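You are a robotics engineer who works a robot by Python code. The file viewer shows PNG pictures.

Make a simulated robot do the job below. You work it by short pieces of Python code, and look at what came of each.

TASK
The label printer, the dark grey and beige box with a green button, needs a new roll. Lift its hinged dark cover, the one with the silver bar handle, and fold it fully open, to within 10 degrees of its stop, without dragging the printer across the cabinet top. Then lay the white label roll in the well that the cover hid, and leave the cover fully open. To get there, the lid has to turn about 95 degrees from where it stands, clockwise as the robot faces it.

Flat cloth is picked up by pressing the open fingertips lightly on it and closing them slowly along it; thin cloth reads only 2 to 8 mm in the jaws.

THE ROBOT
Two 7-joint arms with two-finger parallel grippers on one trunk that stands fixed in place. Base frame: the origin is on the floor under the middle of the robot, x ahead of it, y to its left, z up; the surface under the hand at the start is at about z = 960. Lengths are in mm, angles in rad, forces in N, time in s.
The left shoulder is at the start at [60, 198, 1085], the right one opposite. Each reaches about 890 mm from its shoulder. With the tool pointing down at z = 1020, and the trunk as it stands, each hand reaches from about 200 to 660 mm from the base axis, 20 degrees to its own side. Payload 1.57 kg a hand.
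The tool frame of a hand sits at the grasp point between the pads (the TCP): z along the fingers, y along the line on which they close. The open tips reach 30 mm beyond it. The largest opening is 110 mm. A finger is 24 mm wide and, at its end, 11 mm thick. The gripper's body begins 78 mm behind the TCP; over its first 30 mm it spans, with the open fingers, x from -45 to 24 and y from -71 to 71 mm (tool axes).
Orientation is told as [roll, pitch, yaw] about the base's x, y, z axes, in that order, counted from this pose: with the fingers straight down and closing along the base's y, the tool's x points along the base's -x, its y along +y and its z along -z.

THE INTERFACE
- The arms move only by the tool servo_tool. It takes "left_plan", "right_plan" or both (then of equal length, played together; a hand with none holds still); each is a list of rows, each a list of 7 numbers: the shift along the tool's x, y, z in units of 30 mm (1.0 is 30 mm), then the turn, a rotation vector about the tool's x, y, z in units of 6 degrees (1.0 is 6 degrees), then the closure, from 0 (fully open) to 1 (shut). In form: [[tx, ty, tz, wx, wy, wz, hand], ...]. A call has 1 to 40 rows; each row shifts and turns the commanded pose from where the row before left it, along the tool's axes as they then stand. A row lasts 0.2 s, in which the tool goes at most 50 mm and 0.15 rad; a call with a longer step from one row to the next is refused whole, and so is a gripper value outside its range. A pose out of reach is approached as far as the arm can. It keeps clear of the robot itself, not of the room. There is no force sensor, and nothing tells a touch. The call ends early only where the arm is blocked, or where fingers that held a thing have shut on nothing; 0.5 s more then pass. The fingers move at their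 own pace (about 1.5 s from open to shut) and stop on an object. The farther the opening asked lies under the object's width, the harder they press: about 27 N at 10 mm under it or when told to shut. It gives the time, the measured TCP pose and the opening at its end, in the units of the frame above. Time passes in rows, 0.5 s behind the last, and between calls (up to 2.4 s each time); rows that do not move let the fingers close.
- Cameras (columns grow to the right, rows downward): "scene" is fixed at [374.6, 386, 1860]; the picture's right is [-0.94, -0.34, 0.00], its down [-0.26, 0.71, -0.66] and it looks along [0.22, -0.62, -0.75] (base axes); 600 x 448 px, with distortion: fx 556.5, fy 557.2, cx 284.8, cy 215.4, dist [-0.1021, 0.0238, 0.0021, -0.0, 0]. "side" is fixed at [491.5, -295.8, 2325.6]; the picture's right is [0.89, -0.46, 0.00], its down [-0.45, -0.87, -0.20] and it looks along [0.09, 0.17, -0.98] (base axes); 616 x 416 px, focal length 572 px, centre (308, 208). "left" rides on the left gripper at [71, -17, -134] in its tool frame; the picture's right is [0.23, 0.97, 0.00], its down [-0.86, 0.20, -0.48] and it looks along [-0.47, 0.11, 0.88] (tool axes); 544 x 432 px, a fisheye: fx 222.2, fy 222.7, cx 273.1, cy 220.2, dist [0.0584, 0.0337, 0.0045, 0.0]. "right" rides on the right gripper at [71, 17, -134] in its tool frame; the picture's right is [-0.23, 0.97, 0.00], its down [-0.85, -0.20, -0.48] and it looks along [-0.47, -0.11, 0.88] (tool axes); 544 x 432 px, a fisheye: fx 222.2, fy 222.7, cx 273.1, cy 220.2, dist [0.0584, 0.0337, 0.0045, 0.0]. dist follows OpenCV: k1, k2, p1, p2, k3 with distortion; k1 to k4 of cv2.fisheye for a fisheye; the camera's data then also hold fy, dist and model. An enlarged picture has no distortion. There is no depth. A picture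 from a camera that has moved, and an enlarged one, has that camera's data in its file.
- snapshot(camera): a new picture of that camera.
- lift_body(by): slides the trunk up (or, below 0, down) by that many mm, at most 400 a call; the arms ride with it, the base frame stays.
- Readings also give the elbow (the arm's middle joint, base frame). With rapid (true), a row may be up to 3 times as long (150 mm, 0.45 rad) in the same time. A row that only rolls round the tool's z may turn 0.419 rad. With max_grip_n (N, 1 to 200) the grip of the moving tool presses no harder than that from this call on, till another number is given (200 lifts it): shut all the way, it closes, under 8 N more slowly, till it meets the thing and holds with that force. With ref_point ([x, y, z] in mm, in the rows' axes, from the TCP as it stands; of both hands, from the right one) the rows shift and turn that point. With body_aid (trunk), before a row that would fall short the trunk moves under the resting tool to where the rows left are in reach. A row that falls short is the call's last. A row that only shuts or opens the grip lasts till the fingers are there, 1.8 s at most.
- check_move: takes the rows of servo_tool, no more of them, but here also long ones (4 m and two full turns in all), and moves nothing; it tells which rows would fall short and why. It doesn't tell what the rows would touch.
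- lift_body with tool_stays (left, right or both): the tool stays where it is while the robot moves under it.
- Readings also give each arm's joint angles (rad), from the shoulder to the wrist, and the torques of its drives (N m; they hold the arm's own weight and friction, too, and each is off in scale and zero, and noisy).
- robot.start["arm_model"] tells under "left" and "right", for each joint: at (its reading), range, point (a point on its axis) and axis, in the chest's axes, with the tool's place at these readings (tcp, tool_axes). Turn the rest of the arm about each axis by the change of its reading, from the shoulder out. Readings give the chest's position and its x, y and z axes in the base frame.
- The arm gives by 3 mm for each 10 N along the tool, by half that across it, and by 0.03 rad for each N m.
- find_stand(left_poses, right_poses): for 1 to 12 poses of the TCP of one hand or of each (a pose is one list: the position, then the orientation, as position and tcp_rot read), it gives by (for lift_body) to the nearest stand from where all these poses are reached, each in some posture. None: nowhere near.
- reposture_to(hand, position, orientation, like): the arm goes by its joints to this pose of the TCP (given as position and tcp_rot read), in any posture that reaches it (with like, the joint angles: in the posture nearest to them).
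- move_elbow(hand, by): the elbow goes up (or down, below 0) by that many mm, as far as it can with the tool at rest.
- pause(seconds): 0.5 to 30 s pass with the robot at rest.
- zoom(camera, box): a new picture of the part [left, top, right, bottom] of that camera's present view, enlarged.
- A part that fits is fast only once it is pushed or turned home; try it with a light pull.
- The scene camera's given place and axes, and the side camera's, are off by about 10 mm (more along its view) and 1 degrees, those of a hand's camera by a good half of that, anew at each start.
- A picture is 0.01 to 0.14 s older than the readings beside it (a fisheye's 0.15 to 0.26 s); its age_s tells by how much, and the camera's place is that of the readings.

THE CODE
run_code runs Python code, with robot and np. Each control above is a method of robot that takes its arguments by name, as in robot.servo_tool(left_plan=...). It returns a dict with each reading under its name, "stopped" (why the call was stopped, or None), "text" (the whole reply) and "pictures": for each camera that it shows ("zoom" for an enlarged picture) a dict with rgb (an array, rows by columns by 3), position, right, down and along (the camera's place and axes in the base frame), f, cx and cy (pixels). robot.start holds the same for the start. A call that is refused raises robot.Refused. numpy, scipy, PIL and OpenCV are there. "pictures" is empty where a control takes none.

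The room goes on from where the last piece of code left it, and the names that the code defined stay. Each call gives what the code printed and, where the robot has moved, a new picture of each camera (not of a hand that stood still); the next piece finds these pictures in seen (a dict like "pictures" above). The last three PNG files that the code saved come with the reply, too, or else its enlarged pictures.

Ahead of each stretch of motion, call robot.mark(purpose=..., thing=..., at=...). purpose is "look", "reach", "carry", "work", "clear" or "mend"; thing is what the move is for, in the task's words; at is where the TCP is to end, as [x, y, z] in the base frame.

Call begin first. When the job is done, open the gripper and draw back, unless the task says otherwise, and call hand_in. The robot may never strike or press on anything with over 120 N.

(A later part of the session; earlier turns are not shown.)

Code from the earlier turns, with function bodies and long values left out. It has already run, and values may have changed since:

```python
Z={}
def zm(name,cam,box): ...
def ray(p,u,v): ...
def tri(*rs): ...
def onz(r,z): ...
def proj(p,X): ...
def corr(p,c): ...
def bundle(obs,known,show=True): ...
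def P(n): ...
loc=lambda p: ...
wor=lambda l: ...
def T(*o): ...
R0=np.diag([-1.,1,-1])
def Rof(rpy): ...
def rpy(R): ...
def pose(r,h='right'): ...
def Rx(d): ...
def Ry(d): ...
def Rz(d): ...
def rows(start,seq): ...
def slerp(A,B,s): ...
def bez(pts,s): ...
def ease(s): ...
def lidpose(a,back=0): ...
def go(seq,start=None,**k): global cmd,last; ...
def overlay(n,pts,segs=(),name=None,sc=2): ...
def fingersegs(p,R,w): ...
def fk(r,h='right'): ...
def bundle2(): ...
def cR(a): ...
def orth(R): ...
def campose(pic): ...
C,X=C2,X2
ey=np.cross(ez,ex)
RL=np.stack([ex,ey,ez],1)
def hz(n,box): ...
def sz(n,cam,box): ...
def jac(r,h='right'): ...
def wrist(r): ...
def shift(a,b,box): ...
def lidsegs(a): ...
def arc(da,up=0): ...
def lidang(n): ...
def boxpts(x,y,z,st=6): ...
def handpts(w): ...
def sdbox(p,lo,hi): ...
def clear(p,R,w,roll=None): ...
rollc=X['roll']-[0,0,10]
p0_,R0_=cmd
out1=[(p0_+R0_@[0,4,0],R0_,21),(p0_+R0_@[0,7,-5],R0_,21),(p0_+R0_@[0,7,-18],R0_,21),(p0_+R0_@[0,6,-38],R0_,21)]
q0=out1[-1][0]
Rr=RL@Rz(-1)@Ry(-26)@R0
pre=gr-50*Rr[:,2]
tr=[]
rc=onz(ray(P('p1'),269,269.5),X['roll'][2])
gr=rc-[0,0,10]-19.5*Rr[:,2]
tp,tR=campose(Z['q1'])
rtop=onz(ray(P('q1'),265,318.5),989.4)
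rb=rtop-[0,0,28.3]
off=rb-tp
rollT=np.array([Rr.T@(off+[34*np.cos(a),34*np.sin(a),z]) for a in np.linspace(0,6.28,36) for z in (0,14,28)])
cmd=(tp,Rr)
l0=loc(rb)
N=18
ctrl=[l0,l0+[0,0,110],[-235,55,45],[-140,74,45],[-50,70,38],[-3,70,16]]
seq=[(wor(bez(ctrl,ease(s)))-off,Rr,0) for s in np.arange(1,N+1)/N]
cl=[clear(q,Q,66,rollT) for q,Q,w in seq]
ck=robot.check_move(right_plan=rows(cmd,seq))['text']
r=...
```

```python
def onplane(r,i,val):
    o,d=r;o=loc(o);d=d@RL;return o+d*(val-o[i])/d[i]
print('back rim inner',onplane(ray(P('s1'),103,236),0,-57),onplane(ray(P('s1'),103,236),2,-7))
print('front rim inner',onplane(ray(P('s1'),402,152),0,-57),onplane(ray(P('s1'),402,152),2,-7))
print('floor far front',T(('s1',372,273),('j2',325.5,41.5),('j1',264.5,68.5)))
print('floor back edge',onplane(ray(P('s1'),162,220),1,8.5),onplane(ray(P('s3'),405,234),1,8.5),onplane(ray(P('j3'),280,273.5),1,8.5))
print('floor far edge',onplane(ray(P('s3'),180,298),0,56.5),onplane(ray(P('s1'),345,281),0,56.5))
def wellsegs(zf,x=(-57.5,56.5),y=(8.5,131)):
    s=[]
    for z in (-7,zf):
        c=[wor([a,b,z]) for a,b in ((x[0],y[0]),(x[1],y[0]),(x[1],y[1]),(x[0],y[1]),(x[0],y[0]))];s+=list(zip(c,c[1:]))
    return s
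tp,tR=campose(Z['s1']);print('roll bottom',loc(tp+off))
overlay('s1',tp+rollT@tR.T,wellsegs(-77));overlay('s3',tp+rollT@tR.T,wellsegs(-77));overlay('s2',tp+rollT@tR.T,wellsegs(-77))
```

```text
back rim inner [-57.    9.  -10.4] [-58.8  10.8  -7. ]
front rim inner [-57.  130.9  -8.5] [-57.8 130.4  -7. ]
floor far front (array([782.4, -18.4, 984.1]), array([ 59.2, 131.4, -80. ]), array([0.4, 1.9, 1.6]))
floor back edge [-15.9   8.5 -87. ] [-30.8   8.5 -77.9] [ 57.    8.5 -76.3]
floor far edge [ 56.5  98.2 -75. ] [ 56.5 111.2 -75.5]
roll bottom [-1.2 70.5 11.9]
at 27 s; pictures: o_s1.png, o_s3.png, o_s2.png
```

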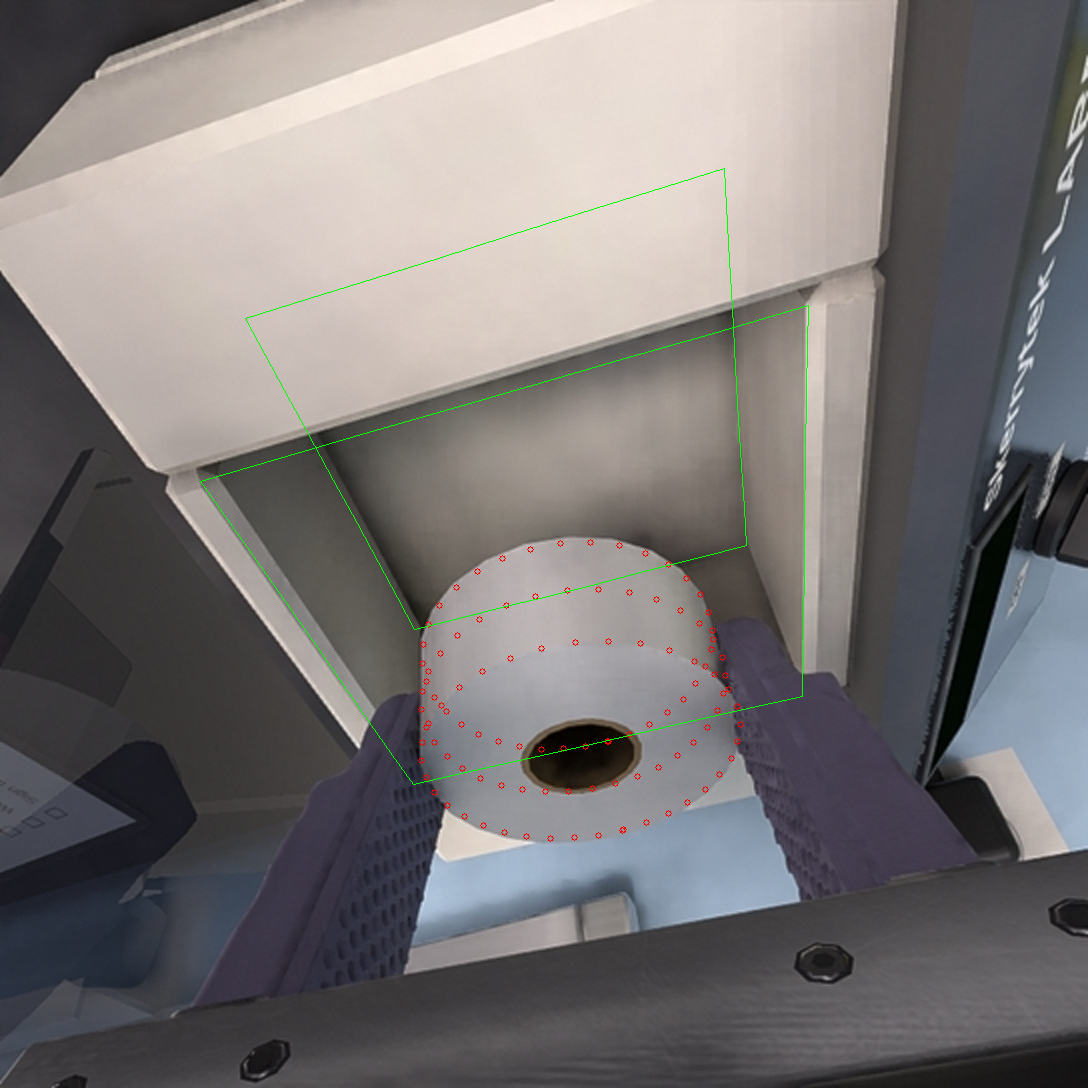

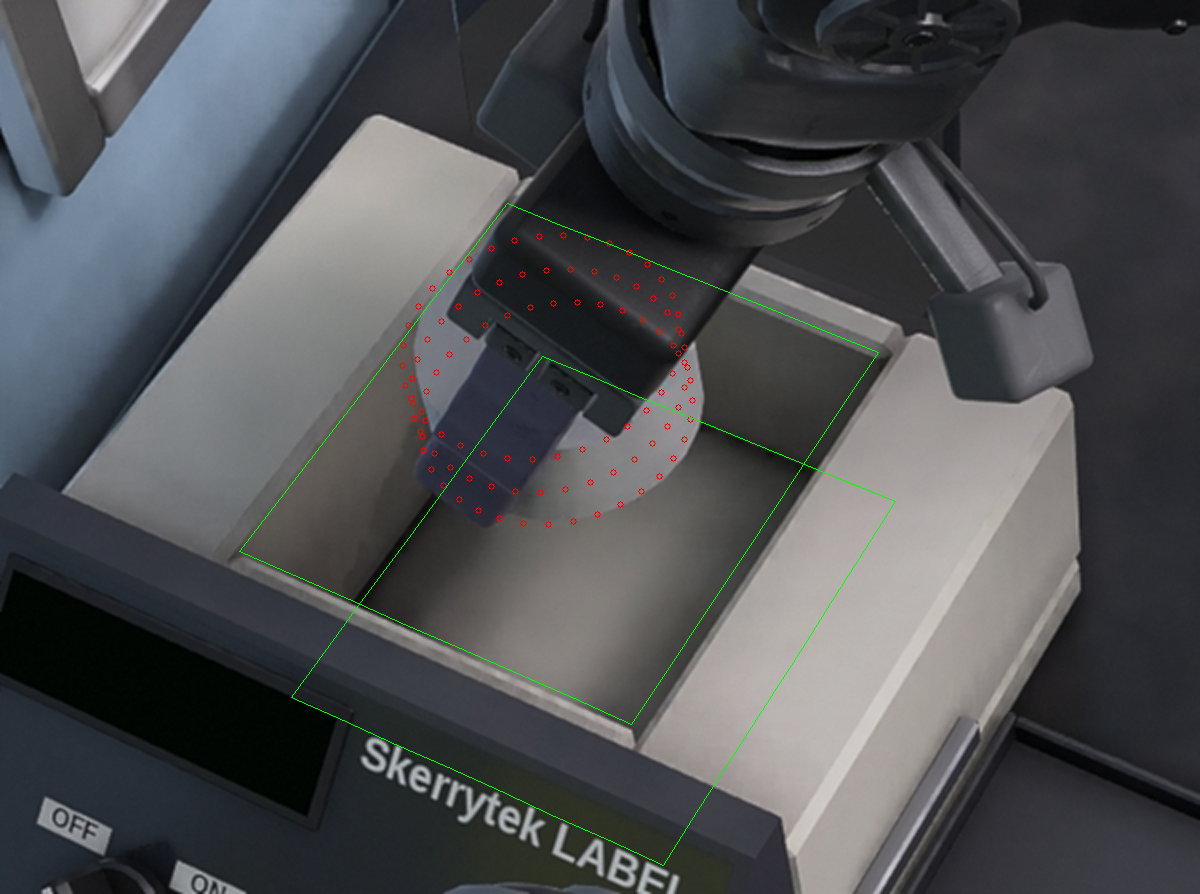

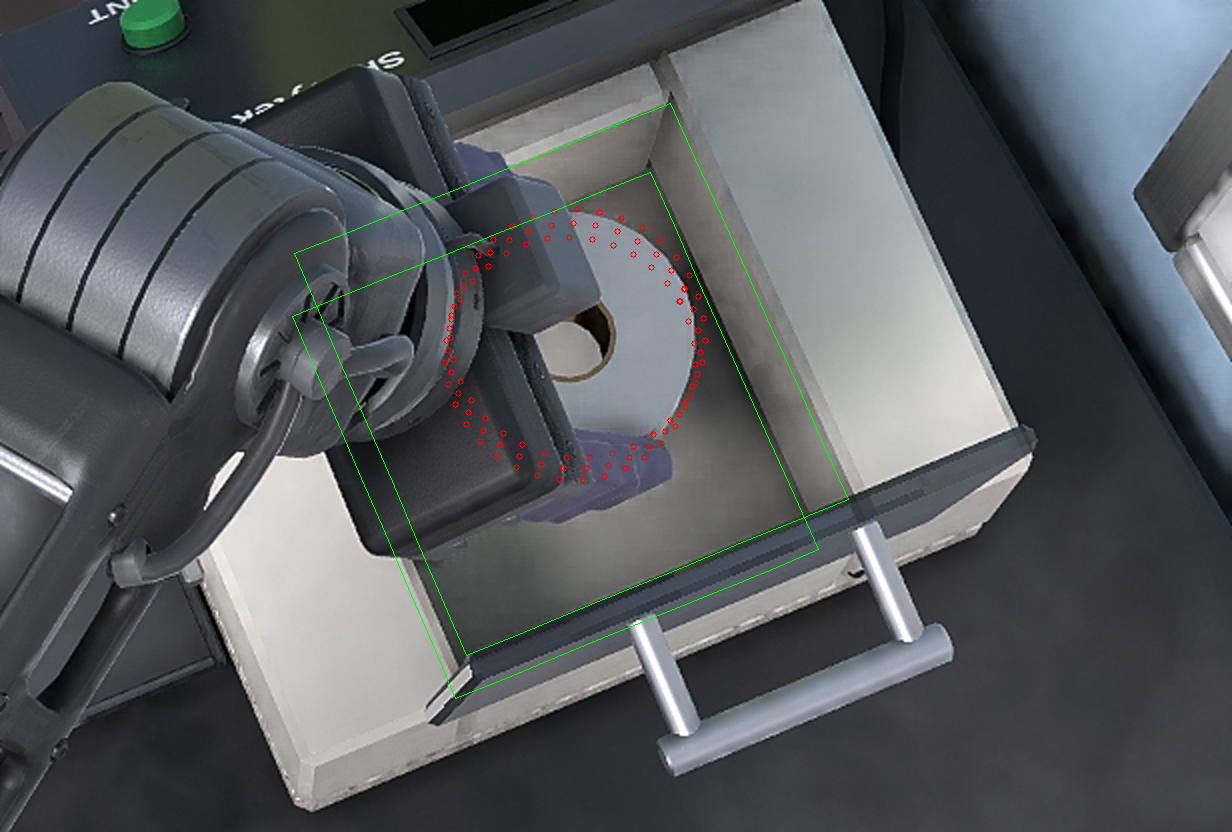

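```python
cmd=(tp,Rr)
pl=wor([2,70.3,-77.5])-off
N=8
seq=[(cmd[0]+(pl-cmd[0])*s,Rr,0) for s in (.05,.2,.42,.64,.81,.92,.975,1)]
print(clear(pl,Rr,76,rollT))
r=go(seq)
hz('t1',[150,60,390,290]);sz('t3','scene',[110,215,270,345]);sz('t2','side',[285,140,405,240])
print('roll bottom',loc(campose(Z['t1'])[0]+off))
```

```text
{'body': ('lid', 7.4), 'fingers': ('front', 5.0), 'roll': ('far', 21.1)}
stopped None pos [ 708.6  -71.3 1026.4] err [-0.07  1.09  2.02] rot err deg [ 0.19  0.31 -0.2 ] w 65.1
 q [-0.099, 0.833, 0.414, 1.133, -0.948, 1.077, 0.792] tau [-6.89, -13.51, 4.86, -4.74, -0.57, -0.38, -0.07] elbow [305.4, -222.8, 1268.9] chest [2.6, 0.3, 1084.5]
t1 399.7 280.0 383.7 (544, 544, 3)
cam-tcp err [-0.53 -0.28  1.69] fk err [-1.72  0.08  3.55] rot [ 0.12  0.06 -0.22]
t3 1887.9 625.9 1.7 (447, 600, 3)
t2 2377.3 154.1 282.9 (416, 616, 3)
roll bottom [  1.5  70.  -75.8]
at 29 s; pictures: scene, right, side, t1.png, t3.png, t2.png
```

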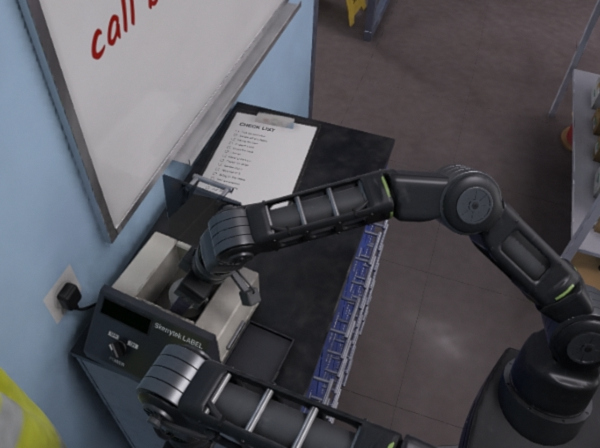

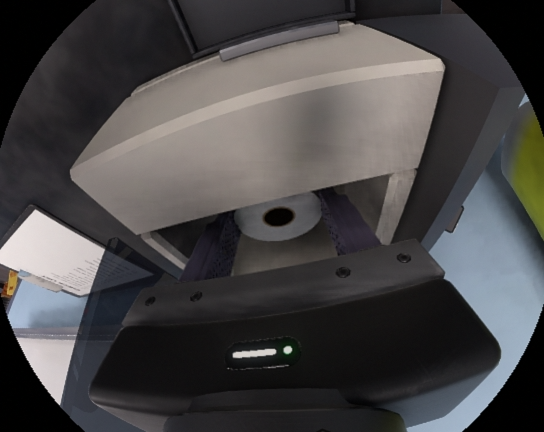

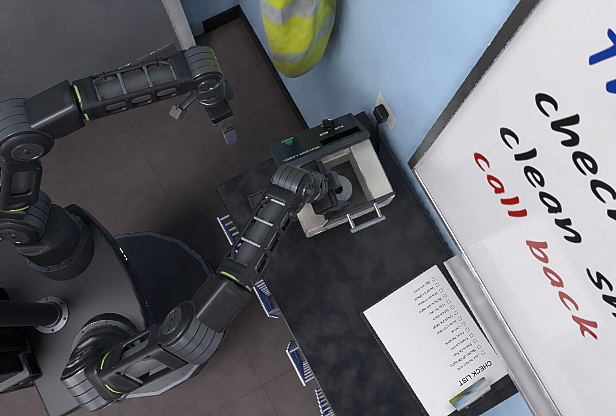

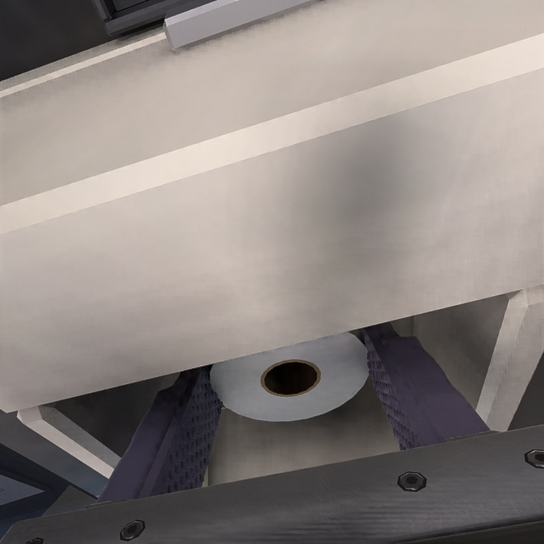

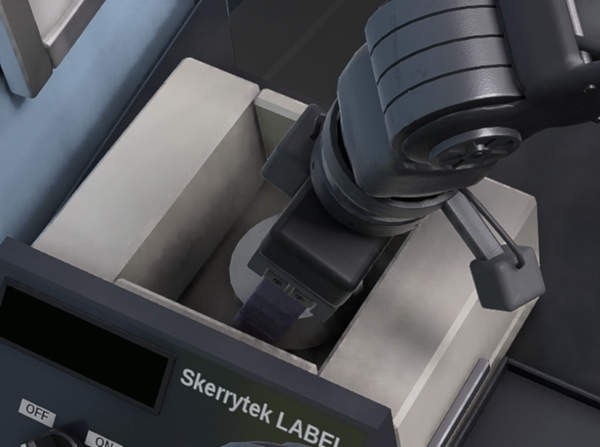

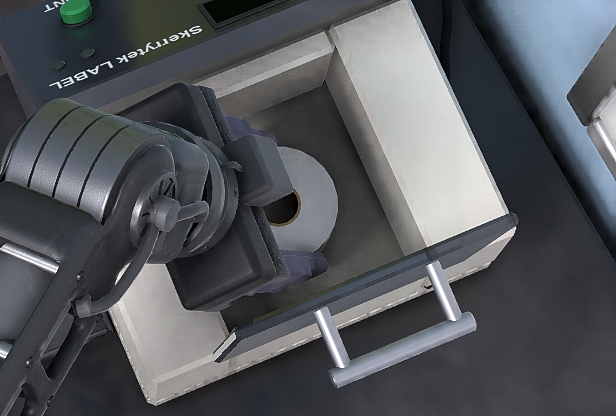

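```python
r=go([(pl-[0,0,2],Rr,0),(pl-[0,0,3.5],Rr,0)])
hz('u1',[150,60,390,290]);sz('u3','scene',[110,215,270,345])
print('roll bottom',loc(campose(Z['u1'])[0]+off))
print(shift('t1','u1',(250,350,335,410)),shift('t3','u3',(225,215,275,300)))
```

```text
stopped None pos [ 709.9  -72.7 1022.8] err [ 1.23 -0.31  1.92] rot err deg [ 0.19  0.31 -0.2 ] w 65.1
 q [-0.096, 0.833, 0.41, 1.143, -0.949, 1.066, 0.798] tau [-6.41, -13.56, 4.86, -5.16, -0.52, -0.29, -0.1] elbow [308.5, -224.9, 1268.9] chest [2.6, 0.2, 1084.5]
u1 399.7 280.0 383.7 (544, 544, 3)
cam-tcp err [-1.45 -1.21  1.23] fk err [-1.7  -0.73  3.02] rot [ 0.17  0.04 -0.12]
u3 1887.9 625.9 1.7 (447, 600, 3)
roll bottom [  0.6  69.1 -79.8]
(0.99, -0.04, 0.09) (0.99, 2.27, 4.1)
at 30 s; pictures: scene, right, side, u1.png, u3.png
```

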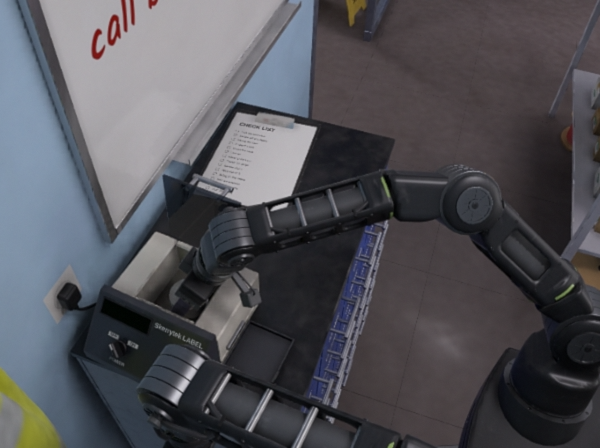

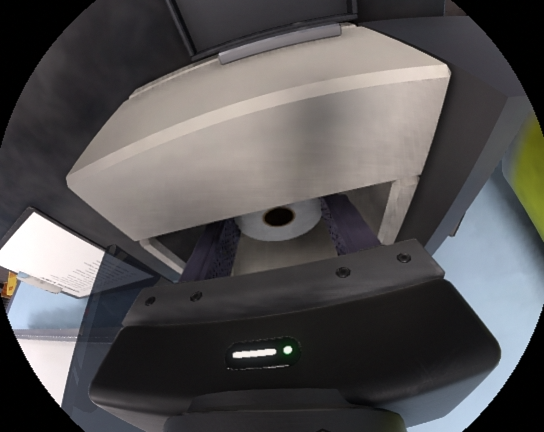

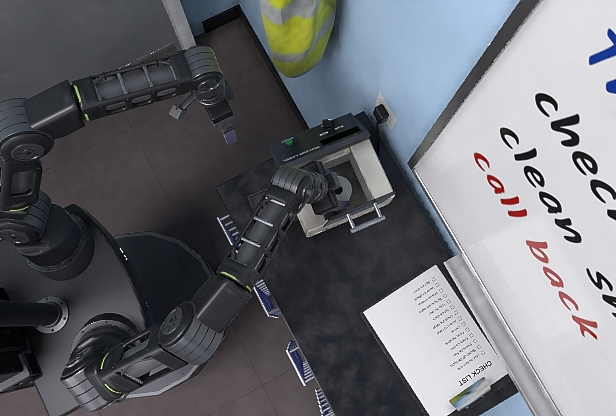

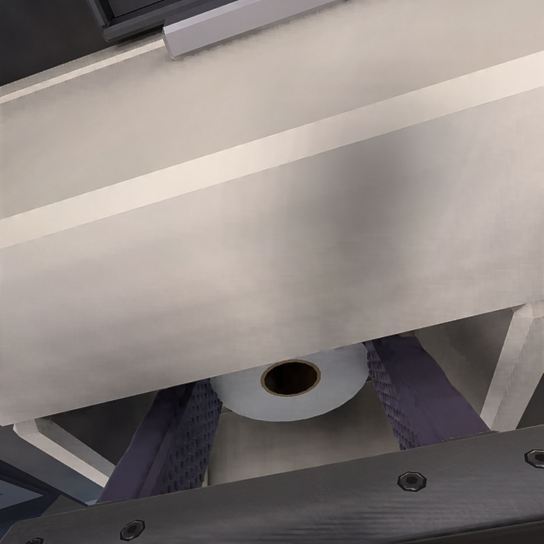

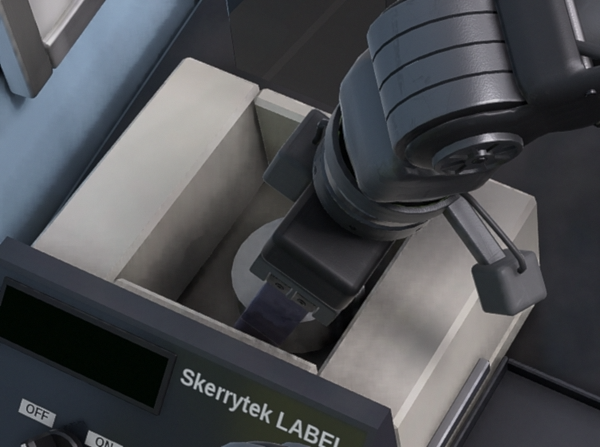

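```python
pf=pl-[0,0,6]+0.7*ey
r=go([(pf,Rr,0)])
hz('v0',[150,60,390,290])
endp=wor([-175,70,60])-off
robot.mark(purpose='clear',thing='white label roll',at=[float(v) for v in endp])
r=go([(pf,Rr,75)])
hz('v1',[150,60,390,290]);sz('v3','scene',[110,215,270,345]);sz('v2','side',[285,140,405,240])
print(shift('u1','v0',(250,360,335,410)),shift('v0','v1',(250,360,335,410)))
```

```text
stopped None pos [ 708.3  -71.1 1019. ] err [-0.44  0.59  0.62] rot err deg [ 0.19  0.31 -0.2 ] w 65.1
 q [-0.098, 0.838, 0.408, 1.145, -0.951, 1.063, 0.801] tau [-6.8, -14.08, 5.32, -4.76, -0.62, -0.35, -0.06] elbow [307.8, -223.5, 1265.5] chest [2.7, 0.2, 1084.5]
v0 399.7 280.0 383.7 (544, 544, 3)
cam-tcp err [-0.24 -0.05  1.  ] fk err [-2.13  0.31  2.08] rot [ 0.21  0.14 -0.24]
stopped None pos [ 709.3  -72.7 1020.7] err [ 0.56 -1.01  2.32] rot err deg [ 0.2   0.37 -0.2 ] w 75.0
 q [-0.096, 0.836, 0.408, 1.145, -0.949, 1.063, 0.799] tau [-6.73, -13.28, 4.76, -4.57, -0.45, -0.19, -0.13] elbow [308.9, -225.3, 1267.7] chest [2.6, 0.2, 1084.5]
v1 399.7 280.0 383.7 (544, 544, 3)
cam-tcp err [-1.98 -0.86  0.83] fk err [-1.93 -0.99  2.81] rot [ 0.23  0.17 -0.18]
v3 1887.9 625.9 1.7 (447, 600, 3)
v2 2377.3 154.1 282.9 (416, 616, 3)
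(0.86, 0.95, 2.81) (1.0, 1.5, -1.67)
at 32 s; pictures: scene, right, side, v1.png, v3.png, v2.png
```

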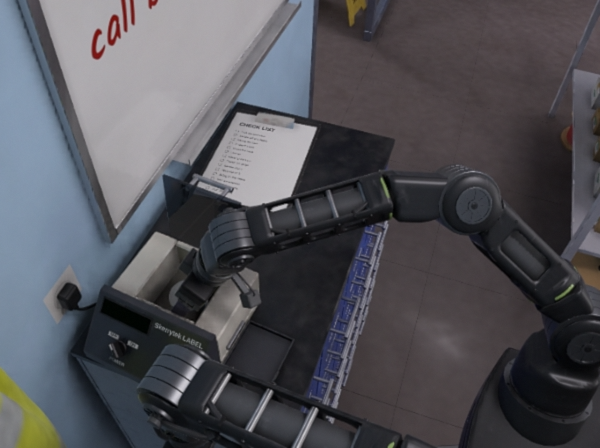

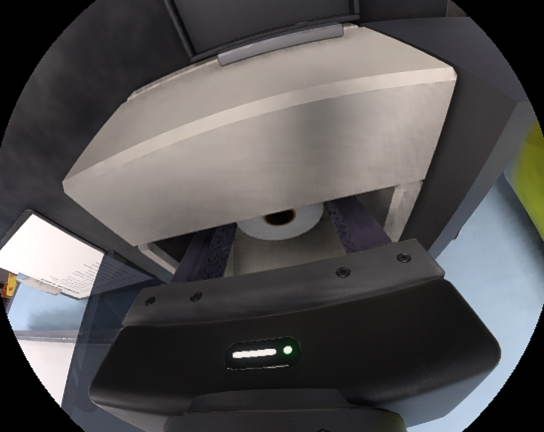

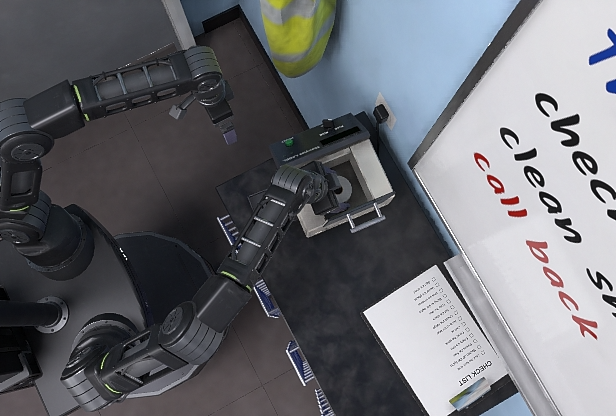

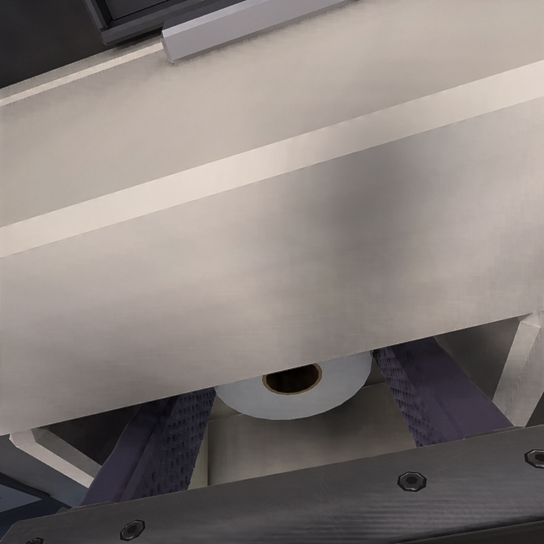

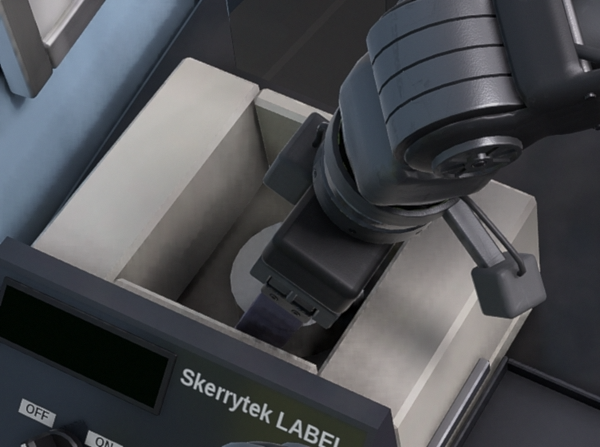

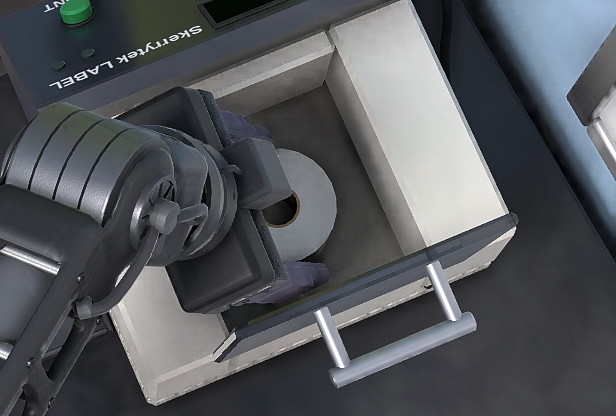

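```python
l0=loc(cmd[0]+off);N=13
ctrl=[l0,l0+[-12,0,85],[-25,71,55],[-175,70,60]]
seq=[]
for s in np.arange(1,N+1)/N:
    l=bez(ctrl,ease(s));seq.append((wor(l)-off,Rr,75+35*float(np.clip((-l[0]-55)/80,0,1))))
cl=[clear(*t) for t in seq]
for t,c in zip(seq,cl): print(loc(t[0]+off),round(t[2]),c)
ck=robot.check_move(right_plan=rows(cmd,seq))['text'];print(ck,np.abs(np.array(rows(cmd,seq))).max(0))
if 'every row is in reach' in ck and min(v[1] for c in cl for v in c.values())>4:
    r=go(seq)
    sz('tmp','scene',[70,210,310,400]);print('printer shift px',shift('z1','tmp',(60,230,200,380)))
    sz('w0','side',[330,185,400,237]);print('lid',lidang('w0'))
    hz('w1',[150,60,390,290]);sz('w2','side',[240,100,420,250]);sz('w3','scene',[70,160,310,400])
```

```text
[  1.4  71.  -79.2] 75 {'body': ('panel', 7.2), 'fingers': ('front', 4.8)}
[ -0.4  71.  -67.6] 75 {'body': ('lid', 9.2), 'fingers': ('front', 4.9)}
[ -3.4  71.  -50.8] 75 {'body': ('lid', 11.2), 'fingers': ('front', 5.0)}
[ -8.1  71.  -30.9] 75 {'body': ('lid', 13.6), 'fingers': ('front', 5.2)}
[-15.6  71.  -10.3] 75 {'body': ('lid', 16.2), 'fingers': ('front', 11.4)}
[-27.1  70.9   9.3] 75 {'body': ('lid', 18.8), 'fingers': ('lid', 20.3)}
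[-43.8  70.8  26.4] 75 {'body': ('lid', 21.3), 'fingers': ('lid', 22.2)}
[-65.9  70.7  39.8] 80 {'body': ('lid', 30.1), 'fingers': ('lid', 21.7)}
[-92.5  70.5  49.4] 91 {'body': ('lid', 53.2), 'fingers': ('lid', 21.7)}
[-121.2   70.4   55.4] 104 {'body': ('lid', 80.2), 'fingers': ('lid', 38.4)}
[-147.9   70.2   58.5] 110 {'body': ('lid', 105.7), 'fingers': ('panel', 62.0)}
[-167.5   70.    59.7] 110 {'body': ('lid', 124.5), 'fingers': ('panel', 72.2)}
[-175.   70.   60.] 110 {'body': ('lid', 131.6), 'fingers': ('panel', 76.8)}
every row is in reach [0.8 0.  0.8 0.  0.  0.  0.3]
stopped None pos [ 532.5  -55.5 1165.3] err [ 0.01 -0.1   3.42] rot err deg [0.06 0.5  0.01] w 110.0
 q [-0.15, 0.281, 0.539, 1.607, -0.768, 1.248, 0.935] tau [-4.79, -7.84, 3.91, -5.39, -0.48, -0.07, -0.16] elbow [173.0, -262.2, 1368.0] chest [1.2, -0.4, 1084.8]
tmp 1279.8 523.8 12.9 (447, 600, 3)
printer shift px (1.0, 0.17, -0.14)
w0 4571.8 -148.0 184.0 (416, 616, 3)
lid (0.99, (463, 256), 96.6, 1.8)
w1 399.7 280.0 383.7 (544, 544, 3)
cam-tcp err [-0.18 -1.09  4.96] fk err [-2.57 -1.09  6.01] rot [-0.06  0.29 -0.07]
w2 1584.9 247.0 299.5 (416, 616, 3)
w3 1014.3 477.3 102.9 (447, 600, 3)
at 35 s; pictures: scene, right, side, w1.png, w2.png, w3.png
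```

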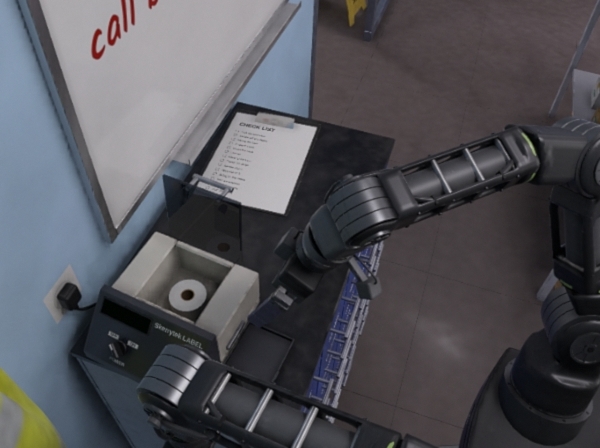

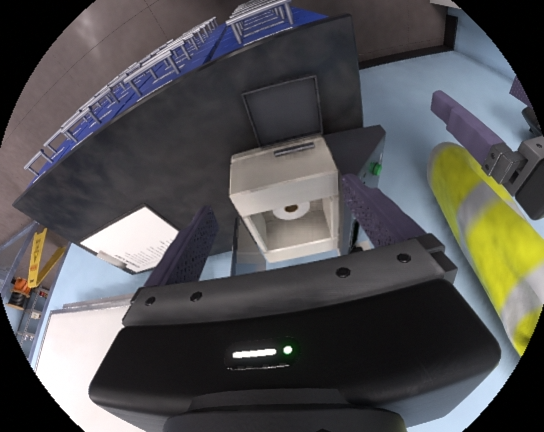

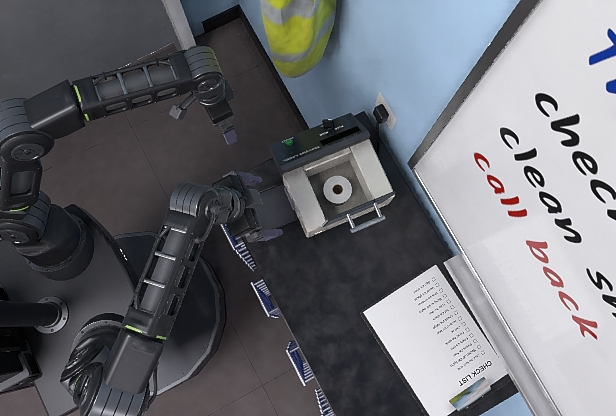

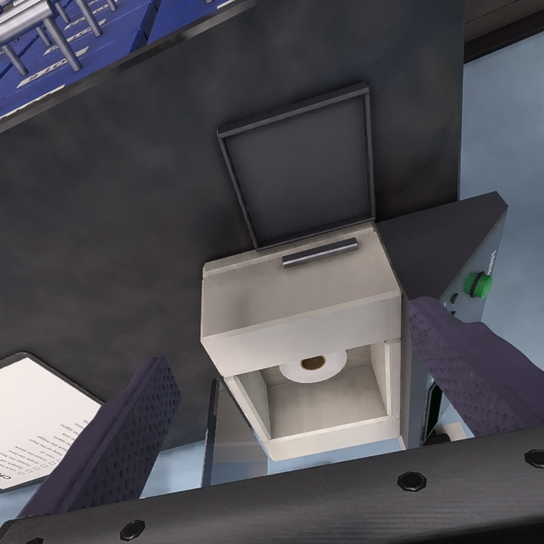

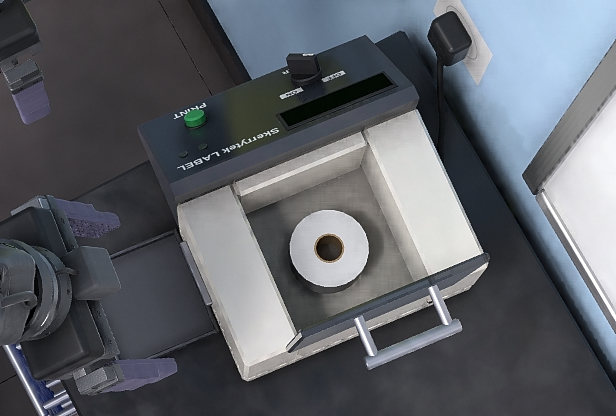

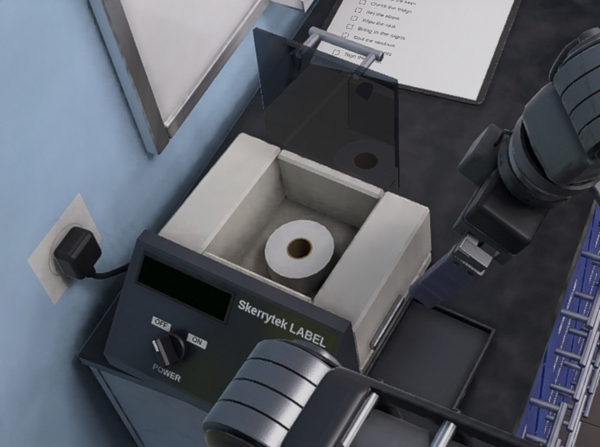

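Request:
hand_in()

```text
Handed in.
```

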